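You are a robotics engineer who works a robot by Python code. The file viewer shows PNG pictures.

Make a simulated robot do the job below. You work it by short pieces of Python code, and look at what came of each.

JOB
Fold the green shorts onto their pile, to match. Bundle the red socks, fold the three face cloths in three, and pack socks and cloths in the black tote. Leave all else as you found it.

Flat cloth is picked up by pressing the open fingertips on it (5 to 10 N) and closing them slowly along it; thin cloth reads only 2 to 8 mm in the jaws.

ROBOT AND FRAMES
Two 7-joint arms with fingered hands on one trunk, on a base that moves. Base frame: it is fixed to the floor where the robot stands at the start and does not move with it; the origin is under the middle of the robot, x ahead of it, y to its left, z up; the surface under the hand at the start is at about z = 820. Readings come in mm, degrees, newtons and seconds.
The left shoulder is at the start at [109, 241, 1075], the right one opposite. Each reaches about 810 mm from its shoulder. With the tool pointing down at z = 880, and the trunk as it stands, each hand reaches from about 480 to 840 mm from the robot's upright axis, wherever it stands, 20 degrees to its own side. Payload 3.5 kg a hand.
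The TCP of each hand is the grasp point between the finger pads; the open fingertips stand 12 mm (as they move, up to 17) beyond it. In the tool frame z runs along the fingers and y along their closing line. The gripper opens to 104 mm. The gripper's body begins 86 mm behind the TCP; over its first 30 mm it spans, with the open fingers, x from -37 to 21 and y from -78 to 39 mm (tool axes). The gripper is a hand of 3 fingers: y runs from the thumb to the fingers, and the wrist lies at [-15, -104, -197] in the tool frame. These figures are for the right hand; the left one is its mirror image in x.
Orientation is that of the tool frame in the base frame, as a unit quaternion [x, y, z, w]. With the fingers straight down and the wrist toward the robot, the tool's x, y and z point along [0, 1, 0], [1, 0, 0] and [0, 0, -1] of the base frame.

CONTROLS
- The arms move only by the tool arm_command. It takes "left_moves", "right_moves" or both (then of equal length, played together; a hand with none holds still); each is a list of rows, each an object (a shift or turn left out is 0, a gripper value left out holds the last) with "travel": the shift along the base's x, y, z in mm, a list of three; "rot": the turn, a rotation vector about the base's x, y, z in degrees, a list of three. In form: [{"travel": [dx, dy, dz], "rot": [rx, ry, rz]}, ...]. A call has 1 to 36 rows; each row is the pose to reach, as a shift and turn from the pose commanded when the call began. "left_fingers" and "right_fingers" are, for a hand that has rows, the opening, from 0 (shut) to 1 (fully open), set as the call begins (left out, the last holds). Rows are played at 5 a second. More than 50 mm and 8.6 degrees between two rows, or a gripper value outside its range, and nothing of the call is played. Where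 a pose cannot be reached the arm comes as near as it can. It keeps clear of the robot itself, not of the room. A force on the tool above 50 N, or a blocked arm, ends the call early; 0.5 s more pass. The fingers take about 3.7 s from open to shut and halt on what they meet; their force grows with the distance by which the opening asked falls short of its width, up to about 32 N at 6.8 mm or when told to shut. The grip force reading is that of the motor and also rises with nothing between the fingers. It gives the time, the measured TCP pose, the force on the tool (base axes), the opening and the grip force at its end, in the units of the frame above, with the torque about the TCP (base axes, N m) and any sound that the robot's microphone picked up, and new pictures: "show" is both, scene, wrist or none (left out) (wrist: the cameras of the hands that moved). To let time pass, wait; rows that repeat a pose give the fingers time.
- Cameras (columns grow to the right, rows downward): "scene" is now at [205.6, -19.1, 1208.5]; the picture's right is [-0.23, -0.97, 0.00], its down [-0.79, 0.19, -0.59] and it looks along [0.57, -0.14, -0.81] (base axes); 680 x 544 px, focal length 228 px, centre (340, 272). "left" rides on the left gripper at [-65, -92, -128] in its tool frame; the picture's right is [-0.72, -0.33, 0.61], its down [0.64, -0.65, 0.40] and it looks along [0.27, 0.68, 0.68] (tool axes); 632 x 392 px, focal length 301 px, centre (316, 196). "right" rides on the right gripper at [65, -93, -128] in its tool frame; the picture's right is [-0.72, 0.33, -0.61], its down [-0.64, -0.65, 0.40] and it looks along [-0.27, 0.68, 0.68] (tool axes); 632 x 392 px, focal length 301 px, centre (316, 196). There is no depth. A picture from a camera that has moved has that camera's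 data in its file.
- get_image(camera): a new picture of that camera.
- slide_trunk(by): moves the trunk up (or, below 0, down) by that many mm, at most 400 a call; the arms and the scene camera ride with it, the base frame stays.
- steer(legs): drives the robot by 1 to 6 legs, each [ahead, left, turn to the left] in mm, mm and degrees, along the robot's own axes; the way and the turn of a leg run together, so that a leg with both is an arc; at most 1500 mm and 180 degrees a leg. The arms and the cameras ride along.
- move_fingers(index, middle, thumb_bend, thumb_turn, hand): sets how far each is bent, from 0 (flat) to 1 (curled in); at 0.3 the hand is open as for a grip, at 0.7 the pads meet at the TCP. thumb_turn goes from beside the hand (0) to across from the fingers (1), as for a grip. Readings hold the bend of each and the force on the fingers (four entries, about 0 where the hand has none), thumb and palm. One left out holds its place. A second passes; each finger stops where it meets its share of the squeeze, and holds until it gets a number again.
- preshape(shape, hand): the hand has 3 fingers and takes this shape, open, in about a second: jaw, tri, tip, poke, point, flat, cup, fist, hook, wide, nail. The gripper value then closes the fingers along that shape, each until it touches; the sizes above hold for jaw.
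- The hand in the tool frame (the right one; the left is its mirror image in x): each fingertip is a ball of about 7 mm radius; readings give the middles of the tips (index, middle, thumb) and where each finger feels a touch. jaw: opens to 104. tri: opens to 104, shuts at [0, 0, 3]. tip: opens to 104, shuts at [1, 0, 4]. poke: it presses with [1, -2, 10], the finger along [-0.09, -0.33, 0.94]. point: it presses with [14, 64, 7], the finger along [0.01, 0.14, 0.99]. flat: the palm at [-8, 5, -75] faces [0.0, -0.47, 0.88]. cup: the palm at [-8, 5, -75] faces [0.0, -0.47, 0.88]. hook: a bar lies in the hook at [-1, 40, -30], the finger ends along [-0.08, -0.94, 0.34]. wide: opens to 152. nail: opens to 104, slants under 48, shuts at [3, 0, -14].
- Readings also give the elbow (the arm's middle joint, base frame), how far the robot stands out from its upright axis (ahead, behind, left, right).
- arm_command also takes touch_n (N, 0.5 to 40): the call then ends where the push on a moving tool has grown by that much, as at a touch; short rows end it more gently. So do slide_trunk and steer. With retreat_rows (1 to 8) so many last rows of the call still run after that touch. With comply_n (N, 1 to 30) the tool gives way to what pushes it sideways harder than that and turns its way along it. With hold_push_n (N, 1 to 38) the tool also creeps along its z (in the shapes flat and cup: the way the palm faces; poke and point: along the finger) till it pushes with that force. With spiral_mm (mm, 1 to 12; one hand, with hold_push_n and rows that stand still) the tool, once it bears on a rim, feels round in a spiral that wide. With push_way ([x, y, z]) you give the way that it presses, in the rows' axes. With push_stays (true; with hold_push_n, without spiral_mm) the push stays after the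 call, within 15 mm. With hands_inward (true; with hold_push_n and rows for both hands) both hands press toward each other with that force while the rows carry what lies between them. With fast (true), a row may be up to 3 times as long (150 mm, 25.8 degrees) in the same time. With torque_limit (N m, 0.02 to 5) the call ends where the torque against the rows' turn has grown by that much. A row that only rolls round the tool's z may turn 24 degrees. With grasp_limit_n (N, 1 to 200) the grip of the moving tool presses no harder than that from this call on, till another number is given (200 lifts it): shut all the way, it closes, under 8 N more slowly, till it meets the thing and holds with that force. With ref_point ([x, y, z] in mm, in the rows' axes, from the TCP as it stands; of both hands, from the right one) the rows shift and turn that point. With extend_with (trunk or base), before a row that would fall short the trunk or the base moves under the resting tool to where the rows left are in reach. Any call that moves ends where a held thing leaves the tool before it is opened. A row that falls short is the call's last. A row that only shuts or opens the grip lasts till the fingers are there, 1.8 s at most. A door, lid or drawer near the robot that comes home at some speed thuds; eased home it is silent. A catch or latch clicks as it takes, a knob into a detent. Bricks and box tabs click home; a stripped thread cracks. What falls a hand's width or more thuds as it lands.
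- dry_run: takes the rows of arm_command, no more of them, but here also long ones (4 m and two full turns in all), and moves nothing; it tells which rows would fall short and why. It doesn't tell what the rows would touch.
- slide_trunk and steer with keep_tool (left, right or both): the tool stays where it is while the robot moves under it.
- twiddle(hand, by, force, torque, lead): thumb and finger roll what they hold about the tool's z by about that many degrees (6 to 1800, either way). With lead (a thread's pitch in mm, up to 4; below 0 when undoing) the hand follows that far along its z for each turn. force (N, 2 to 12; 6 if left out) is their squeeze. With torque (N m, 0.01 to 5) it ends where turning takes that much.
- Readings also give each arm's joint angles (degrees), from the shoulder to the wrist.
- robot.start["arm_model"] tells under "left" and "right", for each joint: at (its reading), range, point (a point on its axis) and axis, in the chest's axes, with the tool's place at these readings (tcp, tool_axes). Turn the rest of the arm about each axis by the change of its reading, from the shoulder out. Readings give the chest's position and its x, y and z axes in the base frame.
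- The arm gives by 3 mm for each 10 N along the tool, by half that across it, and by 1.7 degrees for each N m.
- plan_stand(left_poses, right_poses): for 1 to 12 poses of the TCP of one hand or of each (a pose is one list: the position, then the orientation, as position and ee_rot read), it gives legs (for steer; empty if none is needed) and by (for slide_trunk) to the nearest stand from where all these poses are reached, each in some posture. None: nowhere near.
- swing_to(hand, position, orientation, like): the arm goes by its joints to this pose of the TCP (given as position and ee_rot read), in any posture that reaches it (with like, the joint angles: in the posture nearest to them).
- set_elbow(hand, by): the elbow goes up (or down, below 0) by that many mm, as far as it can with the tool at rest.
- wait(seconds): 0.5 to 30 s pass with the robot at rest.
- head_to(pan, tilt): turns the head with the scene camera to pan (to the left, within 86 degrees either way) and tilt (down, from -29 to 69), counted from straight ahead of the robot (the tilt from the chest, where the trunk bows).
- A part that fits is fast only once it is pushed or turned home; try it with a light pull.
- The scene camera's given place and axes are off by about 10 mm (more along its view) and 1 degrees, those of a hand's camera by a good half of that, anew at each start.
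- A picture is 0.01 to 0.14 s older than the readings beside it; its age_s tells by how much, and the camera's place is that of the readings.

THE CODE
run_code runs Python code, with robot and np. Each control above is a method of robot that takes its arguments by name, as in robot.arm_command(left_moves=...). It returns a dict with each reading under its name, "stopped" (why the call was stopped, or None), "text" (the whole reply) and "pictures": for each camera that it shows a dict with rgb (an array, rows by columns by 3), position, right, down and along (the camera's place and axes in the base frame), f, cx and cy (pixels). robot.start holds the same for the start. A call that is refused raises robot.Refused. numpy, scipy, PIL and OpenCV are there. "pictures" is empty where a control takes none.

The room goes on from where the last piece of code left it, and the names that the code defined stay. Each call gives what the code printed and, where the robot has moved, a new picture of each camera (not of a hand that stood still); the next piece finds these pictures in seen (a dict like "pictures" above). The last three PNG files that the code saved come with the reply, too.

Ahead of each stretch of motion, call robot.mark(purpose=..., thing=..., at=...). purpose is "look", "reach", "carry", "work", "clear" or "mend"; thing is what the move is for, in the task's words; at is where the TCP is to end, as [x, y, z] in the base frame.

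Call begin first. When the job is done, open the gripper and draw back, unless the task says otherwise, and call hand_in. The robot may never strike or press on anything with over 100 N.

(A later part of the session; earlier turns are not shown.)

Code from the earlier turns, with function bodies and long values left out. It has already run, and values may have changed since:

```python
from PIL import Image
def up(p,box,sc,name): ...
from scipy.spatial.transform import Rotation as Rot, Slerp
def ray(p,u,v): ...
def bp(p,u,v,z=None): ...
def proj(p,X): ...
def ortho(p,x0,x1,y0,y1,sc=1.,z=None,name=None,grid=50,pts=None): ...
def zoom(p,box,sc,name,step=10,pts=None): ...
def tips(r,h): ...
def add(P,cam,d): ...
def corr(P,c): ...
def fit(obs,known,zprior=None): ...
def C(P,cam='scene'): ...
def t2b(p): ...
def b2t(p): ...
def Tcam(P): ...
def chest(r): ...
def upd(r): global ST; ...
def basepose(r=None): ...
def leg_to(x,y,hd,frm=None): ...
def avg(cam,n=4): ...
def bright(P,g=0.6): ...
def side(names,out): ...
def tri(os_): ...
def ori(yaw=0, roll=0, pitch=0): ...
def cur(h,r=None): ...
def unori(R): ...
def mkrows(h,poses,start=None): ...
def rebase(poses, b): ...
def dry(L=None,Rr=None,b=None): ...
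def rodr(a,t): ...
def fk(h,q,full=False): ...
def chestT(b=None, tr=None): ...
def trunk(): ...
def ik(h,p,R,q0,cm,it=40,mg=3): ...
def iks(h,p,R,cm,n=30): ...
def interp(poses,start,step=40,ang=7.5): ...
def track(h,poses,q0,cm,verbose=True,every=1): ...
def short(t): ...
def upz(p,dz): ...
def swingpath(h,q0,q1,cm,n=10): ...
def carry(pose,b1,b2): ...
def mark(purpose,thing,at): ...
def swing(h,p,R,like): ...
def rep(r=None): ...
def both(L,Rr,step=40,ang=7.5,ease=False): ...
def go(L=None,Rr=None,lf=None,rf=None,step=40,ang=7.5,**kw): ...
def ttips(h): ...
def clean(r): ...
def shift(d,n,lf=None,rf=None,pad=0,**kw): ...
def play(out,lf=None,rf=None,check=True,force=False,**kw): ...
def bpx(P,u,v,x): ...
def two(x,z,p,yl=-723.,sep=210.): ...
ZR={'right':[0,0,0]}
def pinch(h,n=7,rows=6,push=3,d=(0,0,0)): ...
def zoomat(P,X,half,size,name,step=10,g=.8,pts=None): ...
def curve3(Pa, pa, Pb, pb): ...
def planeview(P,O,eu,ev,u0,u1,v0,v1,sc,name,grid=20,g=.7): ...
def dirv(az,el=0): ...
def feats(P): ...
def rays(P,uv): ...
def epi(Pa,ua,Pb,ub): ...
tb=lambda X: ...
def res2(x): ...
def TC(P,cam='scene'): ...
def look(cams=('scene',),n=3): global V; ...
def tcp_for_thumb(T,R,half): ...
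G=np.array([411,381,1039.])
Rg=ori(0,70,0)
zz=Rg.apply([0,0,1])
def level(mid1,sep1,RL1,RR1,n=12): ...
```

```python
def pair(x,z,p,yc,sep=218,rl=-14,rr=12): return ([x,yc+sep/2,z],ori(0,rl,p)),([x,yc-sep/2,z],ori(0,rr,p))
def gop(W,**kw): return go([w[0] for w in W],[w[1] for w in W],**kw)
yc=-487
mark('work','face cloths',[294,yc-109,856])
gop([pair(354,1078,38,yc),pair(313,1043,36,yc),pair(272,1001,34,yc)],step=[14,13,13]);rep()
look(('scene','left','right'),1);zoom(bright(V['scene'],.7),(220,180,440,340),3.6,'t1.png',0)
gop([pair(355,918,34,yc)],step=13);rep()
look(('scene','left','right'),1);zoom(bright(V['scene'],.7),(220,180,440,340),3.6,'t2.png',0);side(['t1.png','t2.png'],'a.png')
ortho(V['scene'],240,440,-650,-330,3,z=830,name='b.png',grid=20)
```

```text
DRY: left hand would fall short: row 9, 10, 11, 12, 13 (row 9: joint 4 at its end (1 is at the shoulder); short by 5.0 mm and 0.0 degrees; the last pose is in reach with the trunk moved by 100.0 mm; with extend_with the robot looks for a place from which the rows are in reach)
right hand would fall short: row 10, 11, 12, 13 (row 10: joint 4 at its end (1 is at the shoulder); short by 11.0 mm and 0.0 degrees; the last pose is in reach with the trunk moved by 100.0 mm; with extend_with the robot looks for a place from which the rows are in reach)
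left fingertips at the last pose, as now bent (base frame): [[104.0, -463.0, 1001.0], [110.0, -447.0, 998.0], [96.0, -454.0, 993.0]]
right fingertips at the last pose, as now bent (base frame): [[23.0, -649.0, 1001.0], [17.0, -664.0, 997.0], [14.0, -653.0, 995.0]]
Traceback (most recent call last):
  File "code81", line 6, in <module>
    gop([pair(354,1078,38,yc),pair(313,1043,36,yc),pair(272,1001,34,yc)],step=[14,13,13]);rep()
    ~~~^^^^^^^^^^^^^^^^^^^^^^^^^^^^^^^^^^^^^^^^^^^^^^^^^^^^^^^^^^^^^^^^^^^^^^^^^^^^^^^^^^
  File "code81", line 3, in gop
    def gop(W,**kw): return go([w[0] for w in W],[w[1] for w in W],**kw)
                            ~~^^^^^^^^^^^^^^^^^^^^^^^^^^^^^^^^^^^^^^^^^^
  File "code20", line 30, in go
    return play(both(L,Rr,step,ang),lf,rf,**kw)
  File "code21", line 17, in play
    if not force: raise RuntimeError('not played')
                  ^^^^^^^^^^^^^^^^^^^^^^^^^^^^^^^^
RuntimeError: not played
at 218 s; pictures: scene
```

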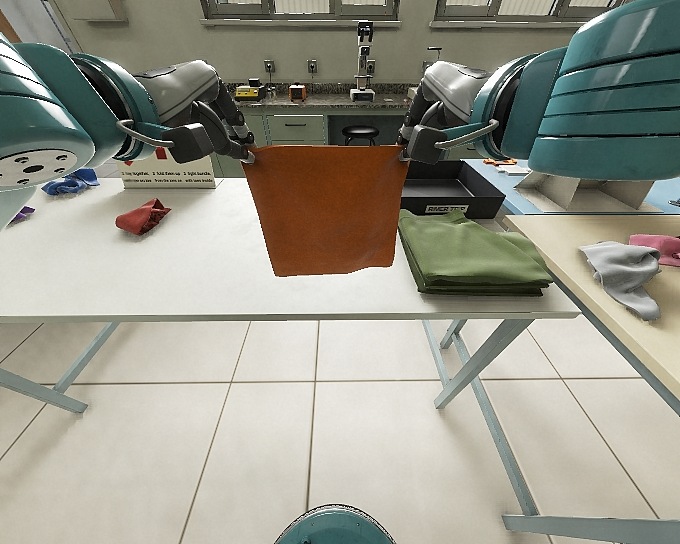

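```python
gop([pair(357,1078,28,yc),pair(318,1043,16,yc),pair(278,1001,8,yc)],step=[14,13,13]);rep()
look(('scene','left','right'),1);zoom(bright(V['scene'],.7),(220,180,440,340),3.6,'t1.png',0)
gop([pair(360,918,14,yc)],step=13);rep()
look(('scene','left','right'),1);zoom(bright(V['scene'],.7),(220,180,440,340),3.6,'t2.png',0);side(['t1.png','t2.png'],'a.png')
ortho(V['scene'],240,440,-650,-330,3,z=830,name='b.png',grid=20)
```

```text
left [ 278.  -377.6 1001. ] [ -0.  -13.9   8.1] w 0.0 gf 32.1 F [ 1.4 -0.5  1.2] q [  88.   40.  -50.  134.   56. -102.   80.] elb [ 135.  -75. 1030.]
right [ 277.6 -596.5 1001.1] [-0.1 12.   8.1] w 0.0 gf 32.5 F [ 0.4 -0.3  0.7] q [ 134.   46. -100.  133.   67.  -73.   98.] elb [  96. -927. 1191.]
base [-214.7 -490.     0.1] trunk [  88.4 1083.8   14.2] [-178.0, 577.0] clock 221.2
left [ 359.9 -378.5  918.1] [ -0.2 -13.9  13.8] w 0.0 gf 31.7 F [ 0.8 -0.3  0.8] q [ 76.  41. -58. 123.  34. -82.  72.] elb [116. -72. 978.]
right [ 361.  -595.4  917.7] [ 0.1 11.9 14. ] w 0.0 gf 32.2 F [-0.3  0.2  0.8] q [ 119.   42. -108.  122.   42.  -63.  100.] elb [ 130. -912. 1135.]
base [-214.7 -490.     0.1] trunk [  88.2 1084.4   14.2] [-178.0, 577.0] clock 224.1
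at 224 s; pictures: scene, right, left, a.png, b.png
```

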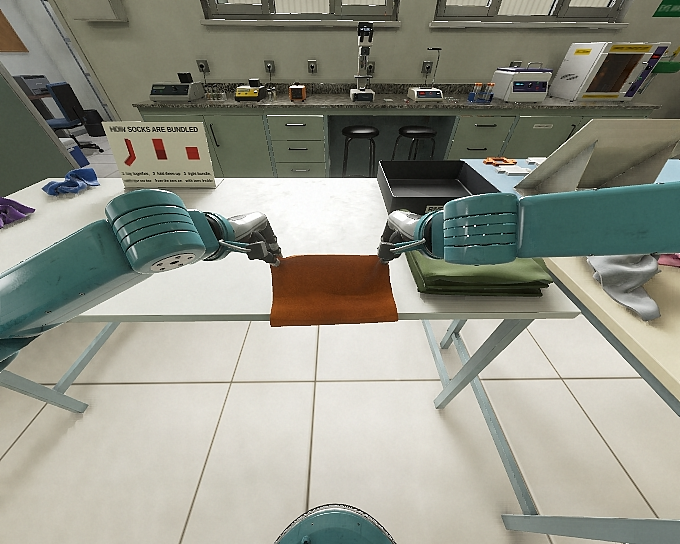

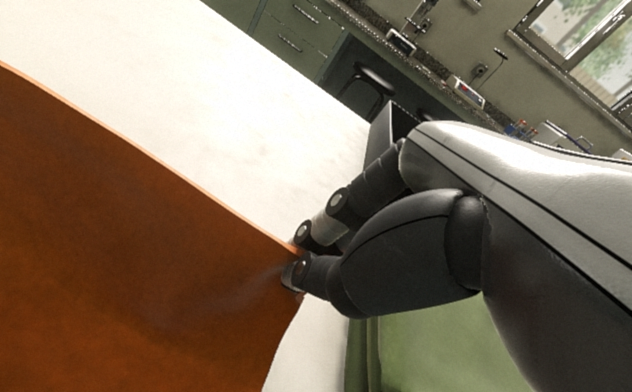

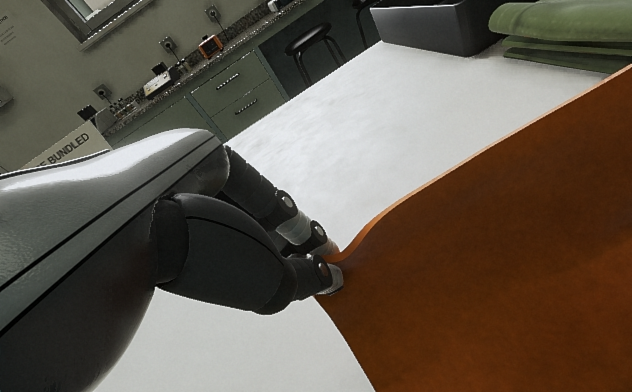

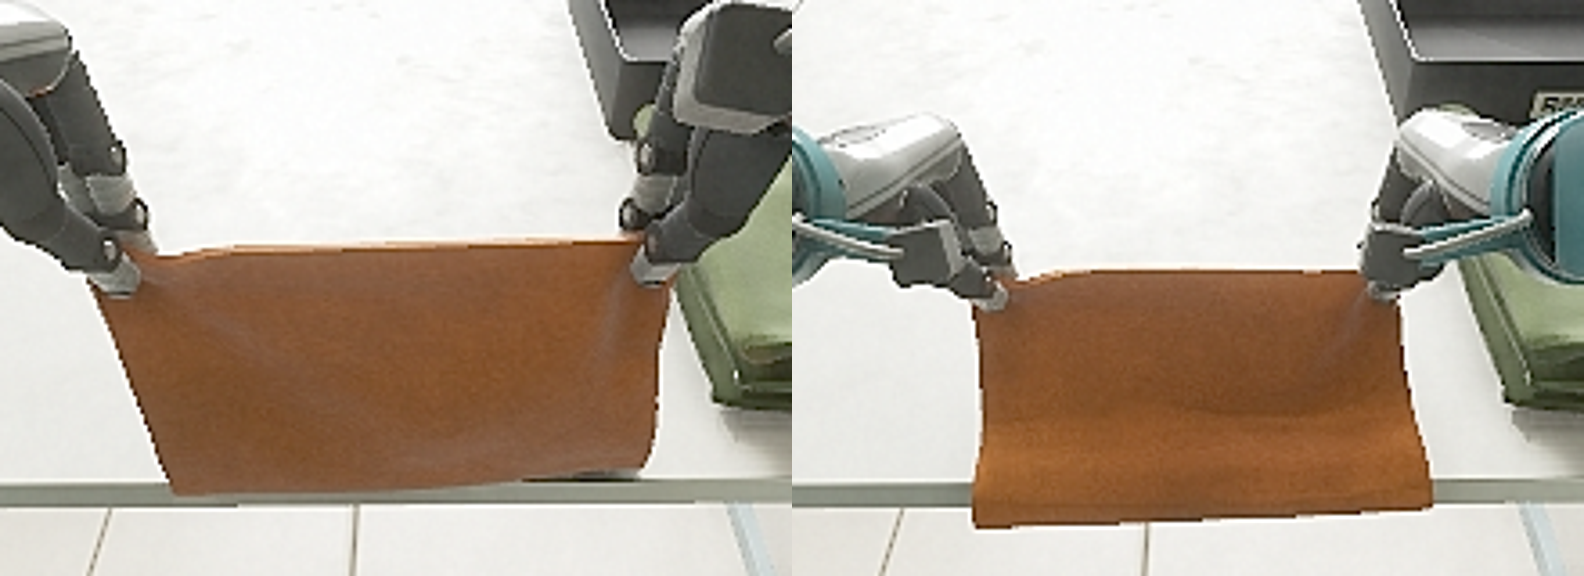

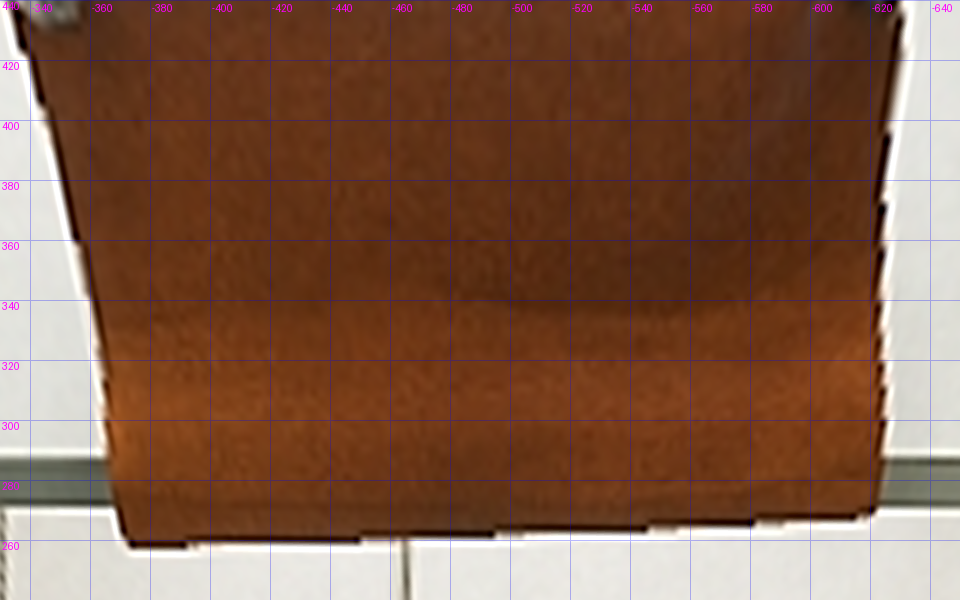

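```python
gop([pair(325,889,26,yc),pair(283,856,44,yc)],step=12,ang=5);rep()
look(('scene','left','right'),1);ortho(V['scene'],240,420,-650,-330,2.4,z=836,name='t1.png',grid=20)
zoom(bright(V['left'],.6),(280,130,632,392),2,'t2.png',0);side(['t1.png','t2.png'],'a.png')
```

```text
left [ 282.8 -378.   856.6] [  0.2 -14.1  44.2] w 0.0 gf 32.0 F [1.4 0.7 0. ] q [ 48.  49. -74. 140. -34. -74.  90.] elb [ 23. -42. 900.]
right [ 282.3 -596.3  856.8] [ 0.  12.3 43.9] w 0.0 gf 31.8 F [ 0.7 -0.4  0.2] q [  96.   39. -124.  140.  -25.  -96.  119.] elb [ 137. -905. 1025.]
base [-214.7 -490.     0.1] trunk [  89.  1082.6   14.3] [-178.0, 577.0] clock 226.6
at 227 s; pictures: scene, right, left, a.png
```

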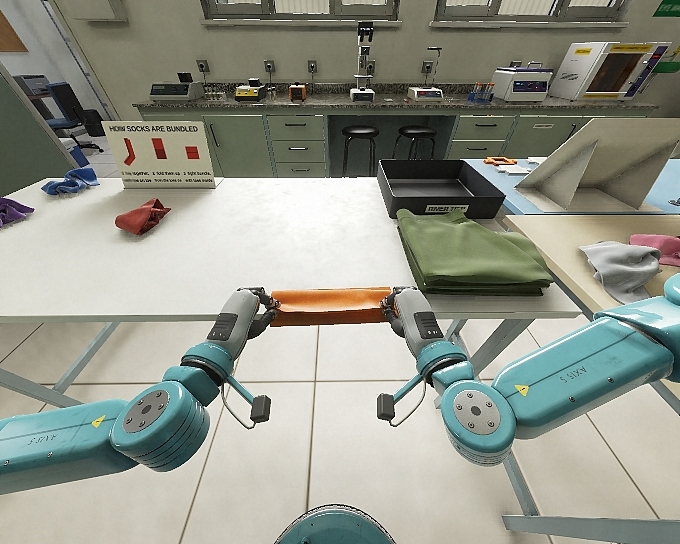

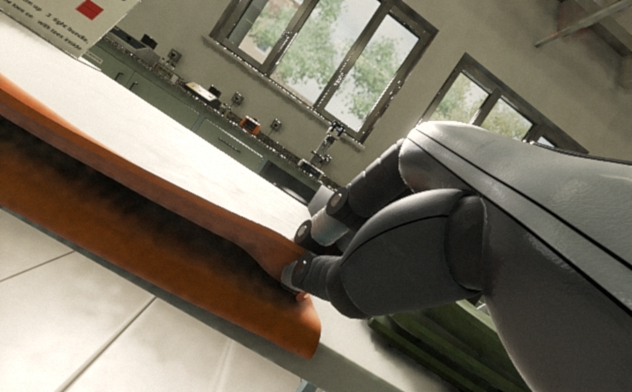

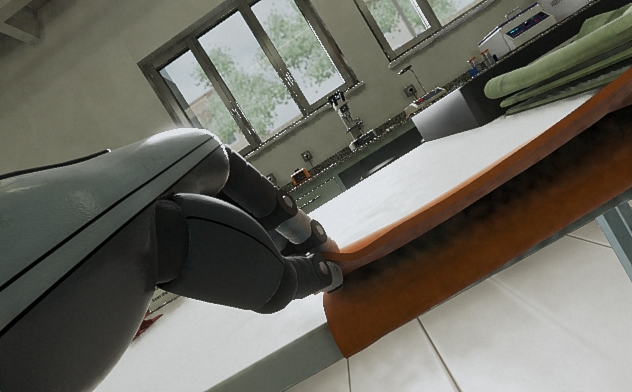

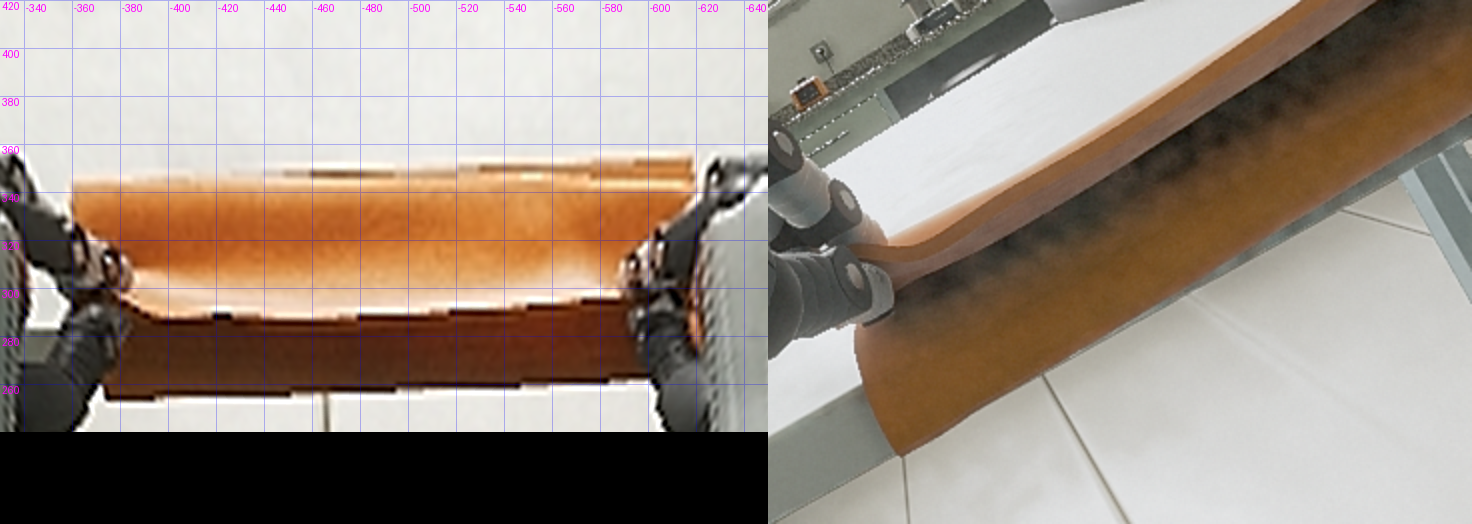

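```python
rep()
```

```text
left [ 282.8 -378.   856.6] [  0.2 -14.1  44.2] w 0.0 gf 32.0 F [1.4 0.7 0. ] q [ 48.  49. -74. 140. -34. -74.  90.] elb [ 23. -42. 900.]
right [ 282.3 -596.3  856.8] [ 0.  12.3 43.9] w 0.0 gf 31.8 F [ 0.7 -0.4  0.2] q [  96.   39. -124.  140.  -25.  -96.  119.] elb [ 137. -905. 1025.]
base [-214.7 -490.     0.1] trunk [  89.  1082.6   14.3] [-178.0, 577.0] clock 226.6
at 227 s; pictures: none, as the robot has not moved
```

```python
look(('scene','left','right'))
Image.fromarray(V['scene']['rgb'].astype(np.uint8)).resize((1360,1088),Image.BICUBIC).save('s.png')
side_=np.concatenate([V['left']['rgb'],V['right']['rgb']],1).astype(np.uint8);Image.fromarray(side_).save('w.png')
ortho(V['scene'],200,500,-750,-250,2.4,z=835,name='o.png')
print(V['scene']['position'])
```

```text
[  10.  -502.4 1209.6]
at 227 s; pictures: s.png, w.png, o.png
```

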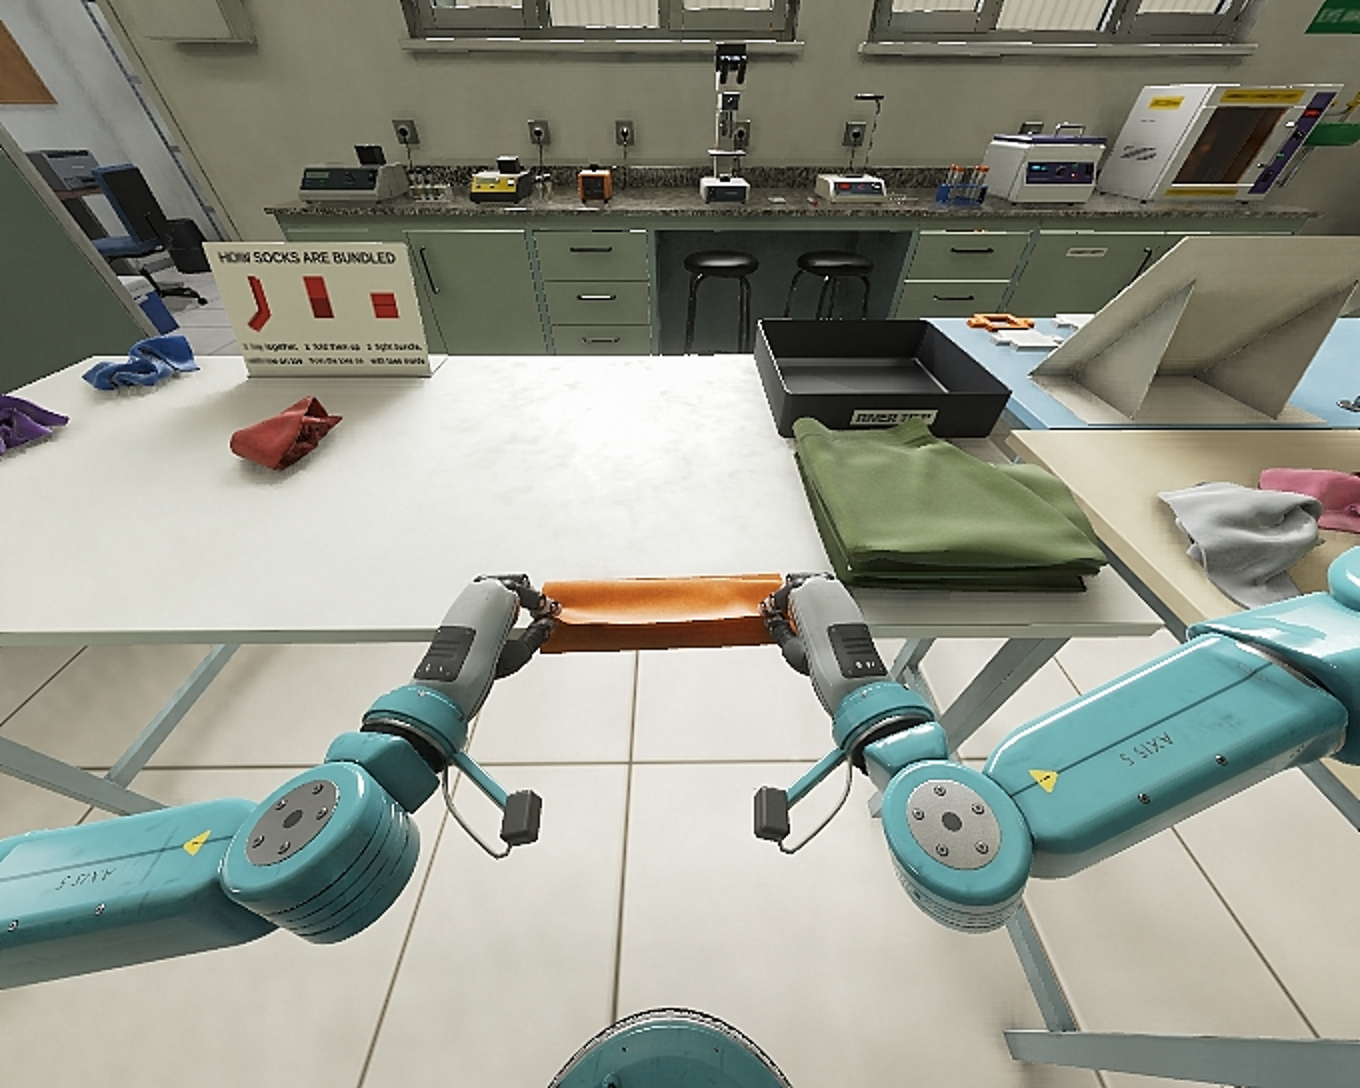

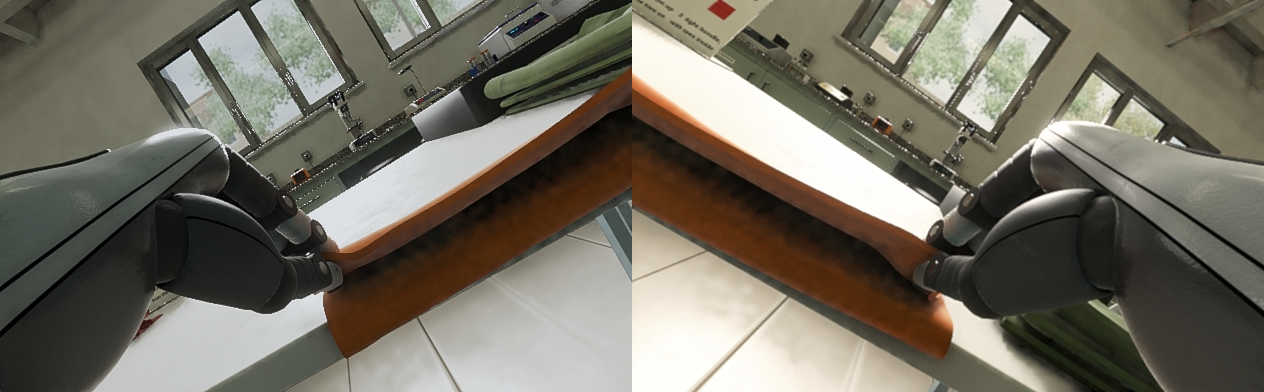

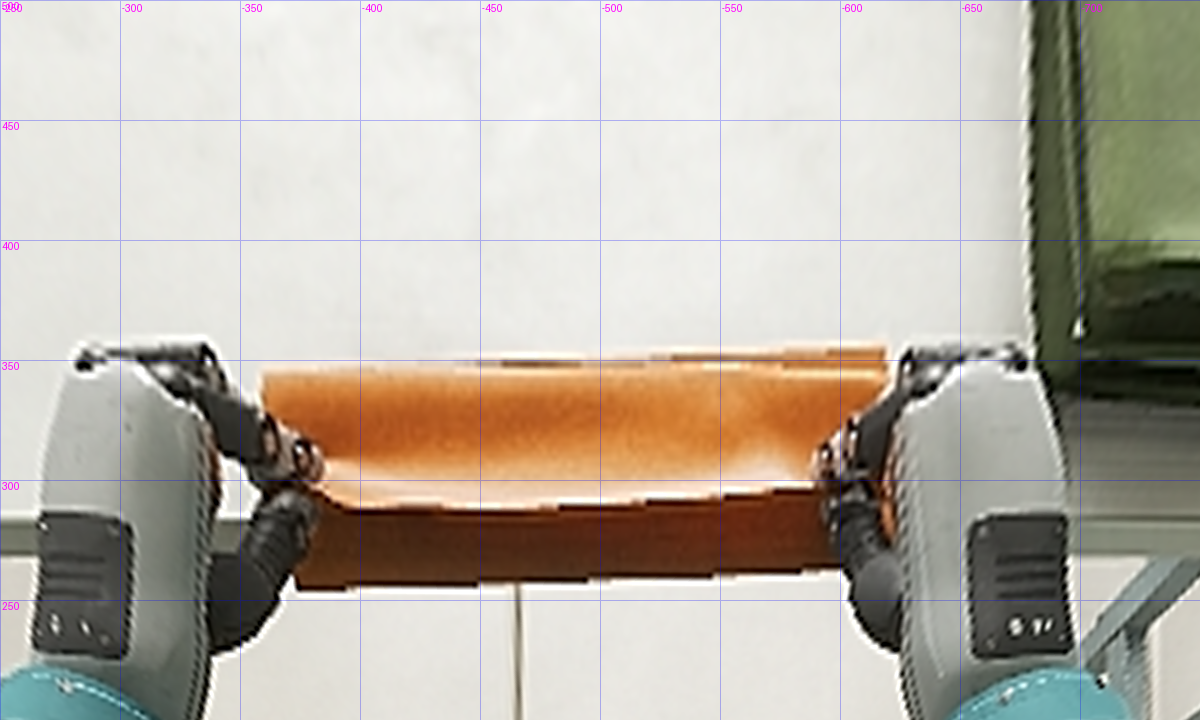

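```python
import inspect
pl,Rl=cur('left');pr,Rr_=cur('right')
def seg(p0,R0_,p1,R1,n):
    out=[]
    for j in range(1,n+1):
        t=j/n
        out.append((np.array(p0,float)+(np.array(p1,float)-np.array(p0,float))*t,Rot.from_rotvec((R1*R0_.inv()).as_rotvec()*t)*R0_))
    return out
def path(h,W):
    p,R=cur(h);out=[]
    for (q,Q,n) in W:
        out+=seg(p,R,q,Q,n);p,R=np.array(q,float),Q
    return out
Lp=path('left',[(pl+[2,0,4],Rl,4),([279,-360,860],ori(0,-14,42),2),([276,-335,864],ori(0,-14,38),2),([295,-318,905],ori(0,-12,32),2),([345,-290,985],ori(0,-5,25),3)])
Rp=path('right',[(pr+[2,0,4],Rr_,4),([279,-614,860],ori(0,12,42),2),([276,-638,864],ori(0,12,38),2),([292,-650,910],ori(0,14,32),2),([345,-700,1000],ori(0,25,22),3)])
print(short(dry(Lp,Rp)))
```

```text
left hand would fall short: row 8, 9, 10, 11, 12, 13 (row 8: joint 4 at its end (1 is at the shoulder); short by 14.0 mm and 2.0 degrees; another post | right hand would fall short: row 8, 9, 10, 11, 12, 13 (row 8: joint 4 at its end (1 is at the shoulder); short by 13.0 mm and 2.0 degrees; another pos
at 227 s; pictures: scene
```

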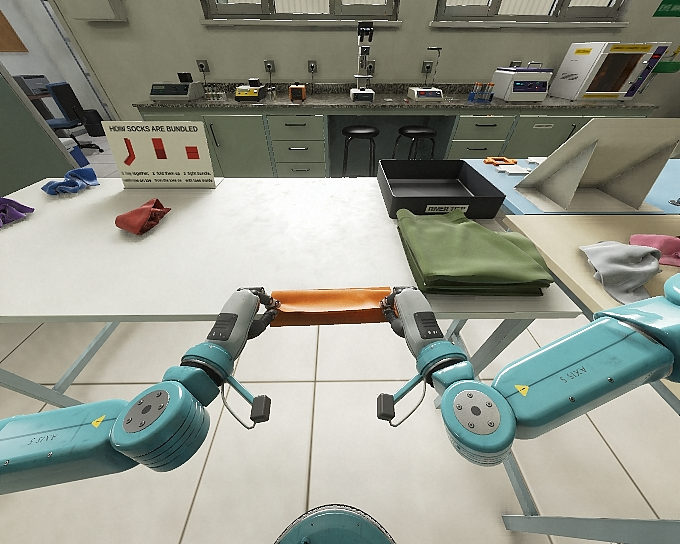

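```python
Lp=path('left',[(pl+[3,0,4],Rl,4),([286,-360,860],ori(0,-14,43),2),([292,-335,866],ori(0,-14,40),2),([322,-320,910],ori(0,-12,32),2),([375,-295,985],ori(0,-5,22),3)])
Rp=path('right',[(pr+[3,0,4],Rr_,4),([286,-614,860],ori(0,12,43),2),([292,-638,868],ori(0,12,40),2),([320,-645,915],ori(0,14,32),2),([380,-670,1010],ori(0,25,22),3)])
print(short(dry(Lp,Rp)))
```

```text
every row is in reach
at 227 s; pictures: scene
```

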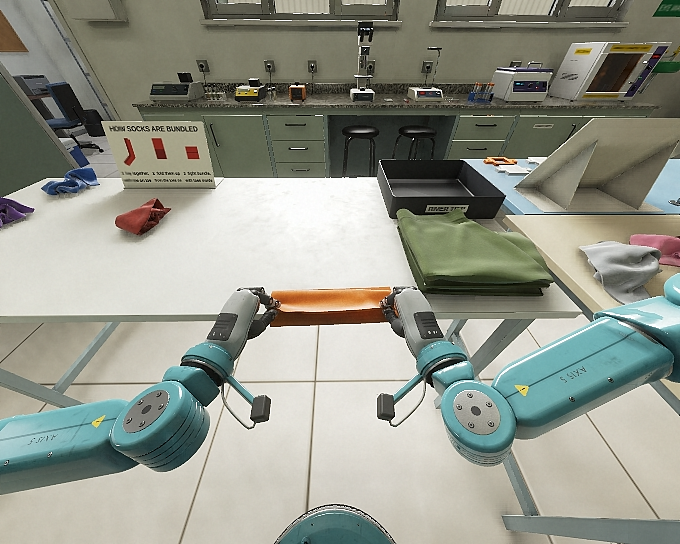

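```python
mark('clear','orange face cloth',[292,-335,866])
play({'left':Lp[:8],'right':Rp[:8]},lf=.22,rf=.22)
rep()
look(('scene','left','right'))
side_=np.concatenate([V['left']['rgb'],V['right']['rgb']],1).astype(np.uint8);Image.fromarray(side_).save('w.png')
ortho(V['scene'],200,500,-750,-250,2.4,z=835,name='o.png')
```

```text
left [ 292.5 -334.9  865.3] [  0.1 -14.1  39.9] w 24.8 gf 0.1 F [ 1.2  0.6 -0.5] q [ 50.  59. -69. 143. -22. -67.  92.] elb [  7.  -6. 941.]
right [ 292.  -637.7  867.4] [ 0.  11.7 39.9] w 25.2 gf 0.0 F [ 0.1  0.  -0.1] q [  99.   52. -121.  143.  -20.  -83.  116.] elb [  95. -955. 1044.]
base [-214.7 -490.     0.1] trunk [  88.8 1082.9   14.3] [-178.0, 577.0] clock 228.8
at 229 s; pictures: scene, right, left, w.png, o.png
```

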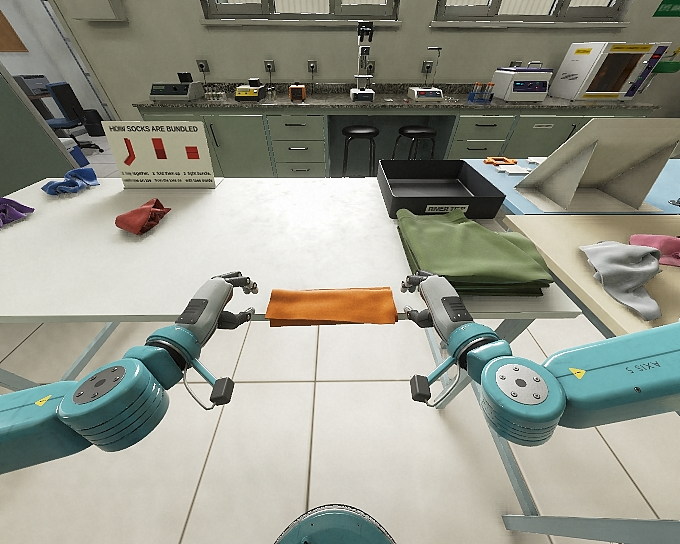

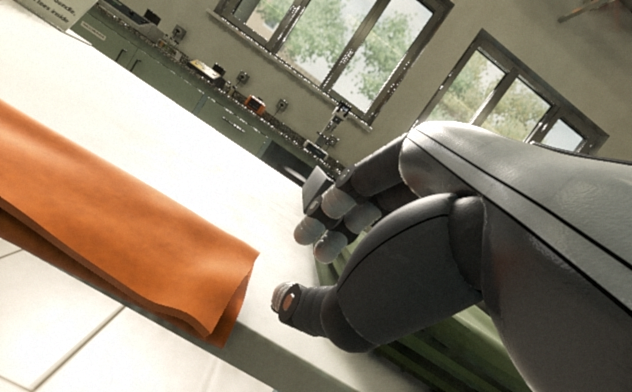

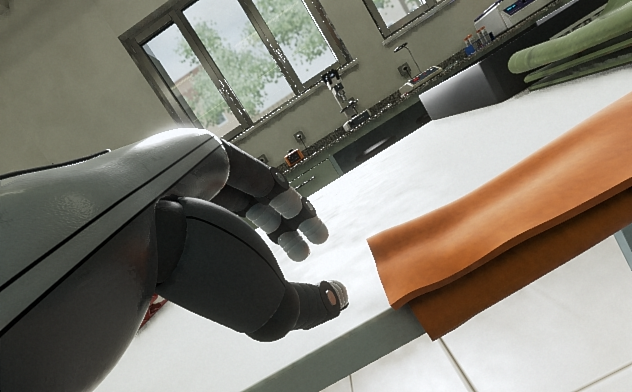

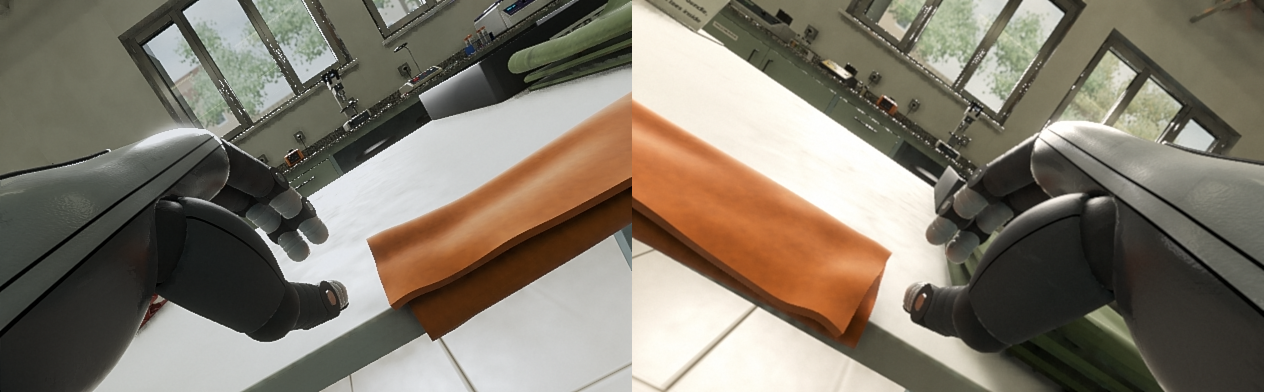

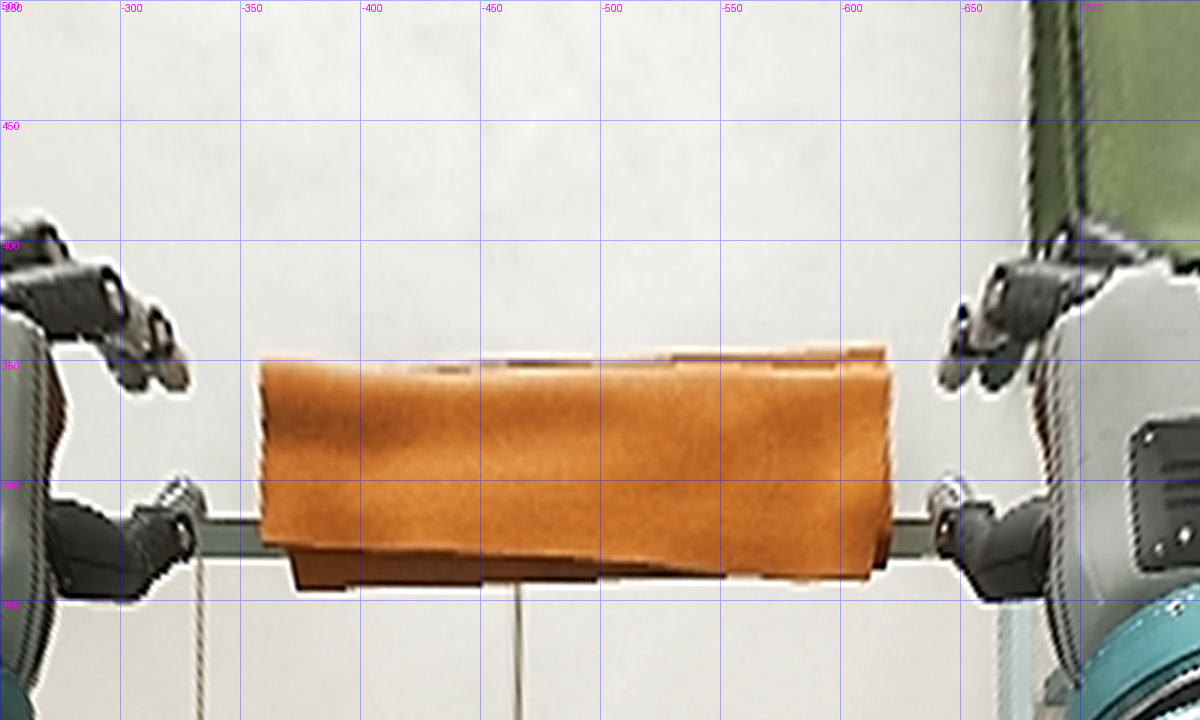

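```python
print('near-left',tri([(V['left'],(434,340)),(V['scene'],(270.3,327))]))
V_or=V
mark('clear','orange face cloth',[375,-295,985])
play({'left':Lp[8:],'right':Rp[8:]},lf=.35,rf=.34)
mark('reach','purple face cloth',[420,615,985])
r=upd(robot.steer(legs=[leg_to(-170,420,0)]));print(clean(r))
rep()
look(('scene','left'))
ortho(V['scene'],450,1020,380,780,2.2,z=830,name='o.png')
```

```text
near-left (array([ 269.3, -366.7,  808.9]), [3.7702322615123007, 0.8396612102373463])
[]
left [415.4 618.7 985.3] [ 0.5 -5.2 21.9] w 36.4 gf 0.0 F [ 1.   0.2 -0.6] q [ 86.  53. -58. 126.  39. -81.  65.] elb [ 128.  885. 1029.]
right [ 424.3  243.9 1010.1] [ 0.4 25.  22.2] w 36.0 gf 0.1 F [0.3 0.  0.4] q [ 131.   62. -111.  122.   49.  -41.   88.] elb [  92.  -75. 1143.]
base [-174.2  411.6    0.6] trunk [  90.4 1084.    14.2] [-178.0, 576.0] clock 235.2
at 235 s; pictures: scene, right, left, o.png
```

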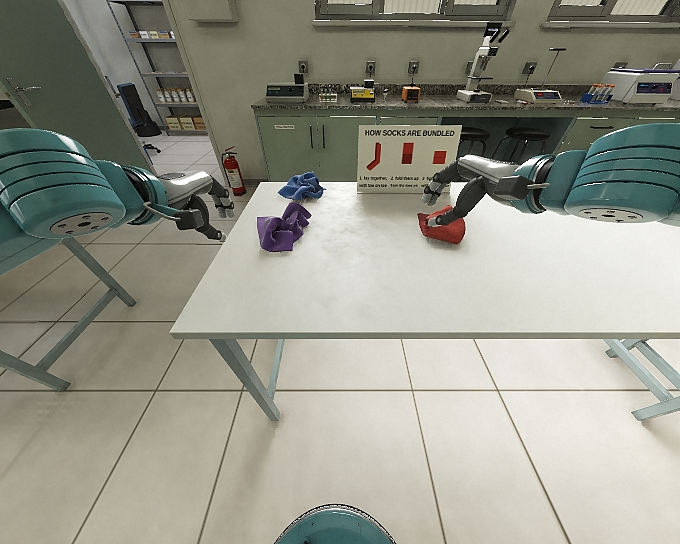

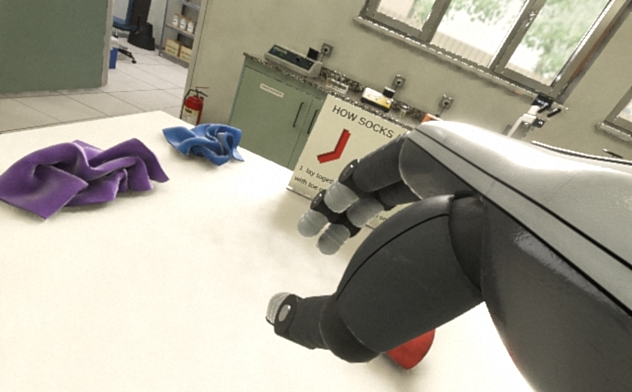

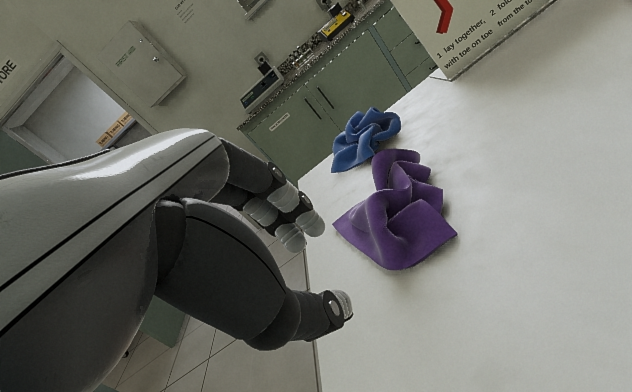

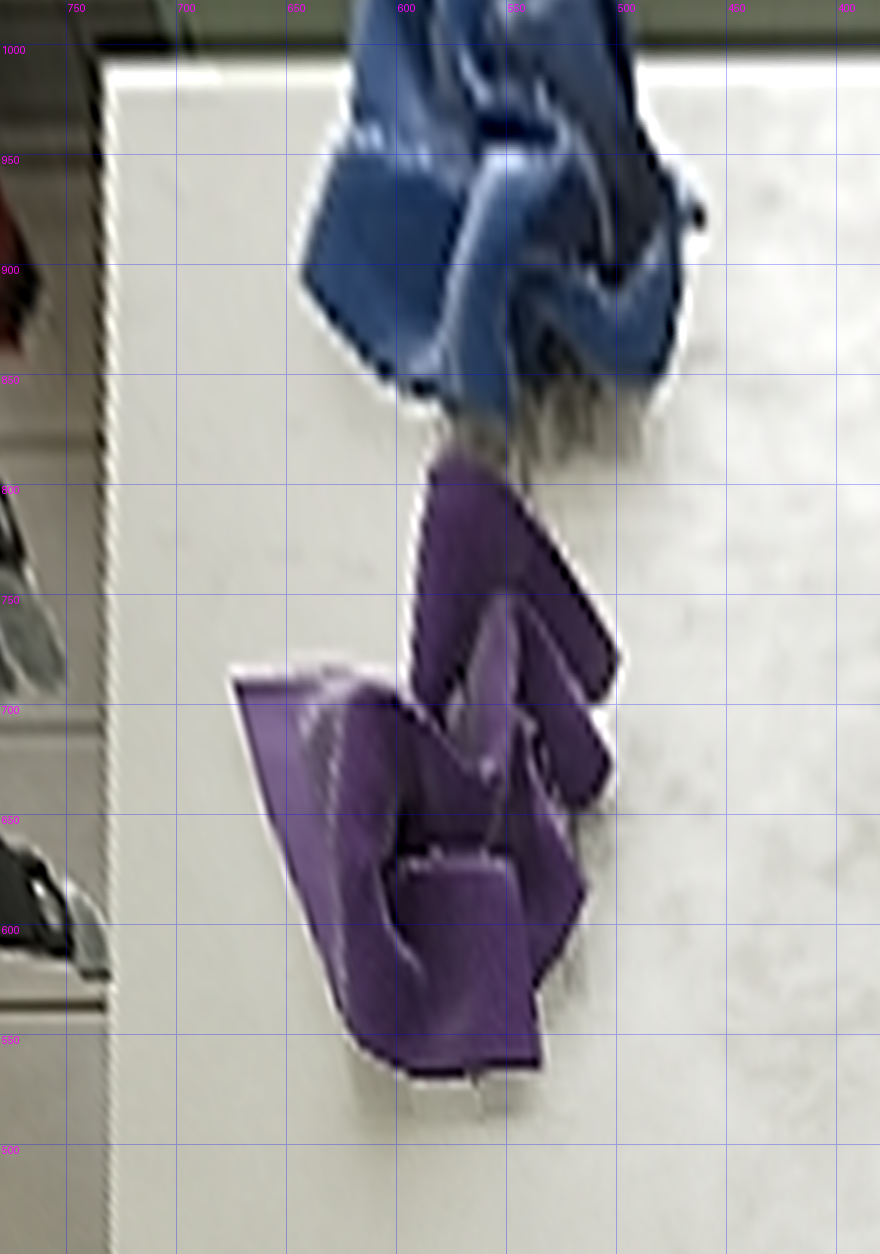

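```python
look(('scene','left','right'),n=5)
def br(P,g=.6):
    Q=dict(P);Q['rgb']=(255*(np.clip(P['rgb'],0,255)/255.)**g);return Q
zoom(br(V['left']),(320,135,470,285),7,'a.png',step=20)
zoom(br(V['right'],.8),(0,120,180,230),6,'b.png',step=20)
zoom(br(V['scene']),(245,190,325,265),12,'c.png',step=10)
```

```text
at 235 s; pictures: a.png, b.png, c.png
```

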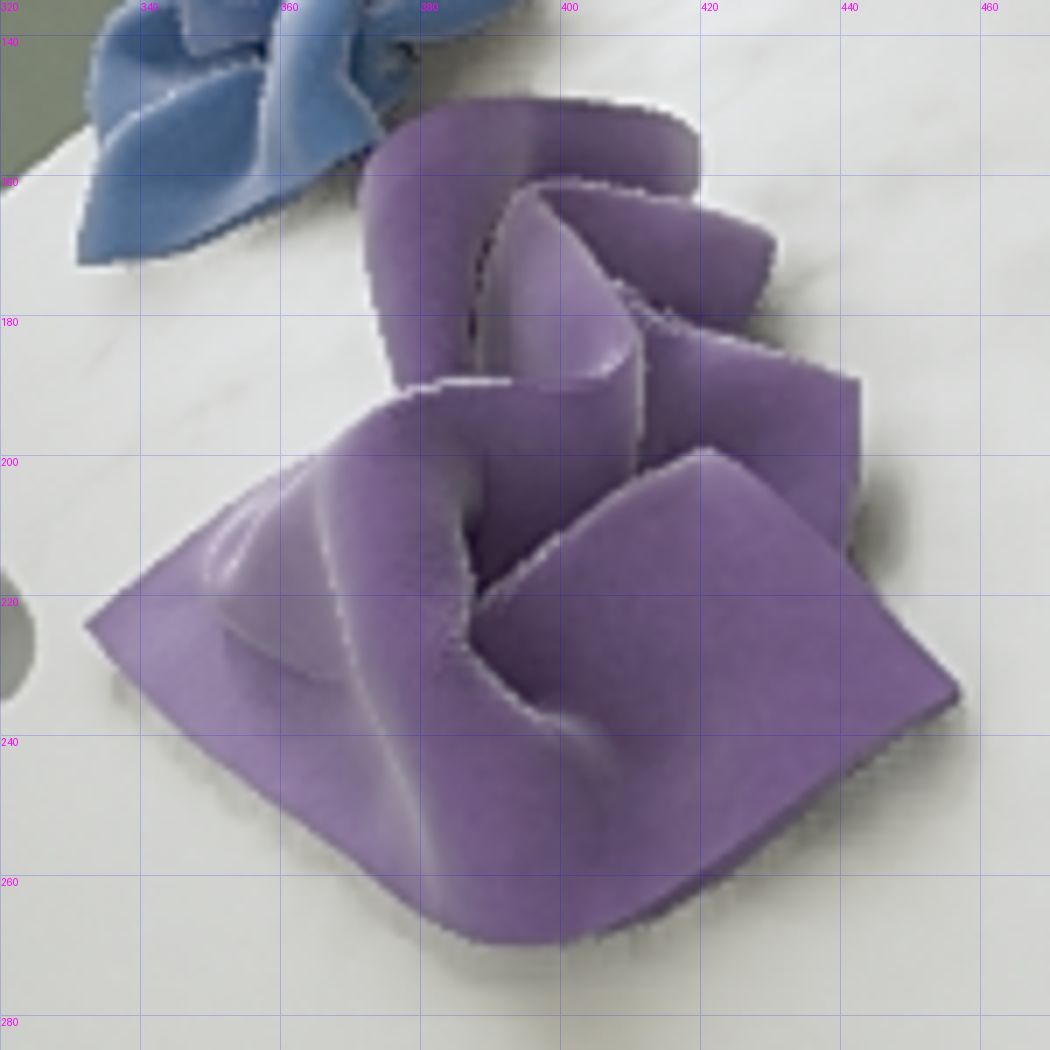

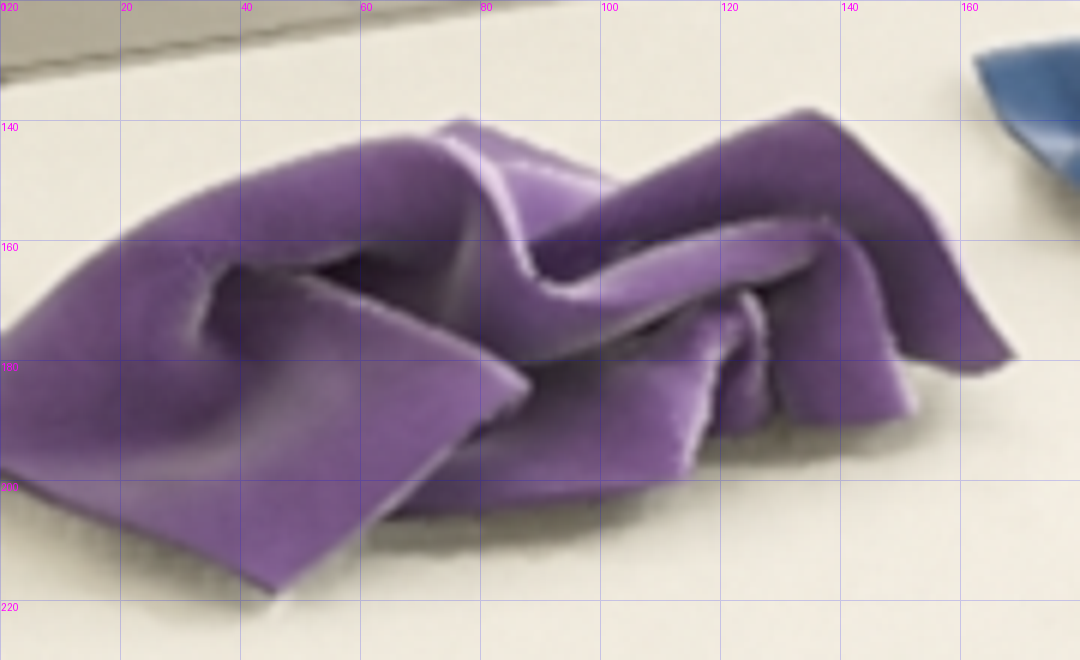

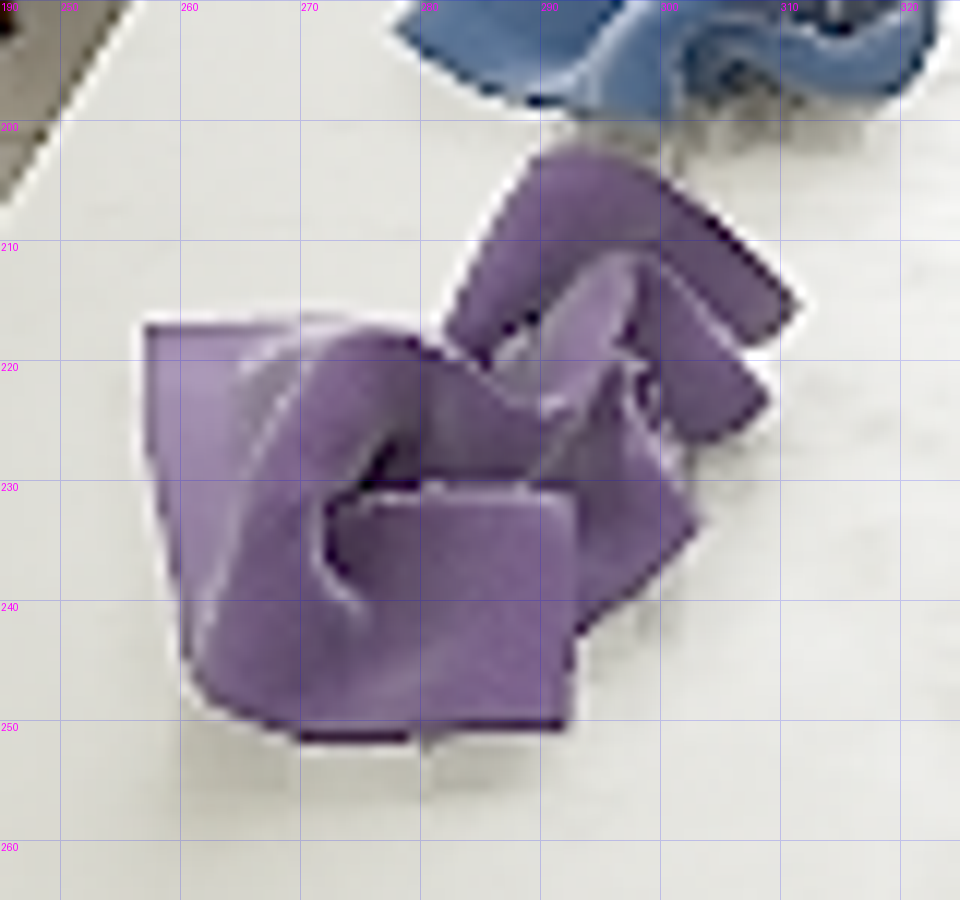

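```python
S,Lc,Rc=V['scene'],V['left'],V['right']
print('A',tri([(Lc,(457.3,234)),(Rc,(46,219.3)),(S,(292.5,250.7))]))
print('A LR',tri([(Lc,(457.3,234)),(Rc,(46,219.3))]))
print('A LS',tri([(Lc,(457.3,234)),(S,(292.5,250.7))]))
print('B',tri([(Lc,(332,224.3)),(Rc,(77,139.8)),(S,(257,217))]))
print('fold E',tri([(Lc,(421,199)),(Rc,(87,183)),(S,(292.3,231.2))]))
print('F',tri([(Lc,(443,189)),(Rc,(114,200)),(S,(303,233.5))]))
try:
    print(curve3(Rc,[(40,216.7),(30,212.3),(20,207.7),(10,203),(1,199)],Lc,[(457.3,234.5),(440,245),(420,260),(410,266.5),(400,269.7),(390,269.5),(380,265),(360,250)]))
    print(curve3(Rc,[(52,215),(60,208),(70,198),(80,189)],Lc,[(457.3,233),(450,225),(440,213),(430,204),(421,199)]))
except Exception as e: print(e)
```

```text
A (array([540.4, 534.7, 824.3]), [0.4154447341086021, 1.6013600198614382, 0.5221282760148479])
A LR (array([540.4, 534.8, 823.3]), [1.0480499382852957, 0.995183140293529])
A LS (array([540.1, 534.9, 825.7]), [0.4751689970860025, 0.18449129813548634])
B (array([712.7, 675.2, 826.8]), [0.07369033900006358, 1.1321751091329624, 0.6044518523649987])
fold E (array([597.6, 540.5, 849.1]), [0.418617496050118, 0.7028373873883814, 0.49690334365582206])
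F (array([611.1, 511.6, 832.1]), [0.8566095149720303, 1.3917519522661361, 0.9099669512364521])
[[533.7 535.7 828.9   1.3]
 [524.  536.8 839.4   0.5]
 [517.9 541.5 846.1   0. ]
 [514.8 549.8 849.4   0.1]
 [510.9 555.3 853.5   0. ]]
[[546.2 534.2 825.7   0.2]
 [556.1 534.5 831.    0.2]
 [568.9 534.9 839.7   0.2]
 [583.9 536.8 846.    0.1]]
at 235 s; pictures: none, as the robot has not moved
```

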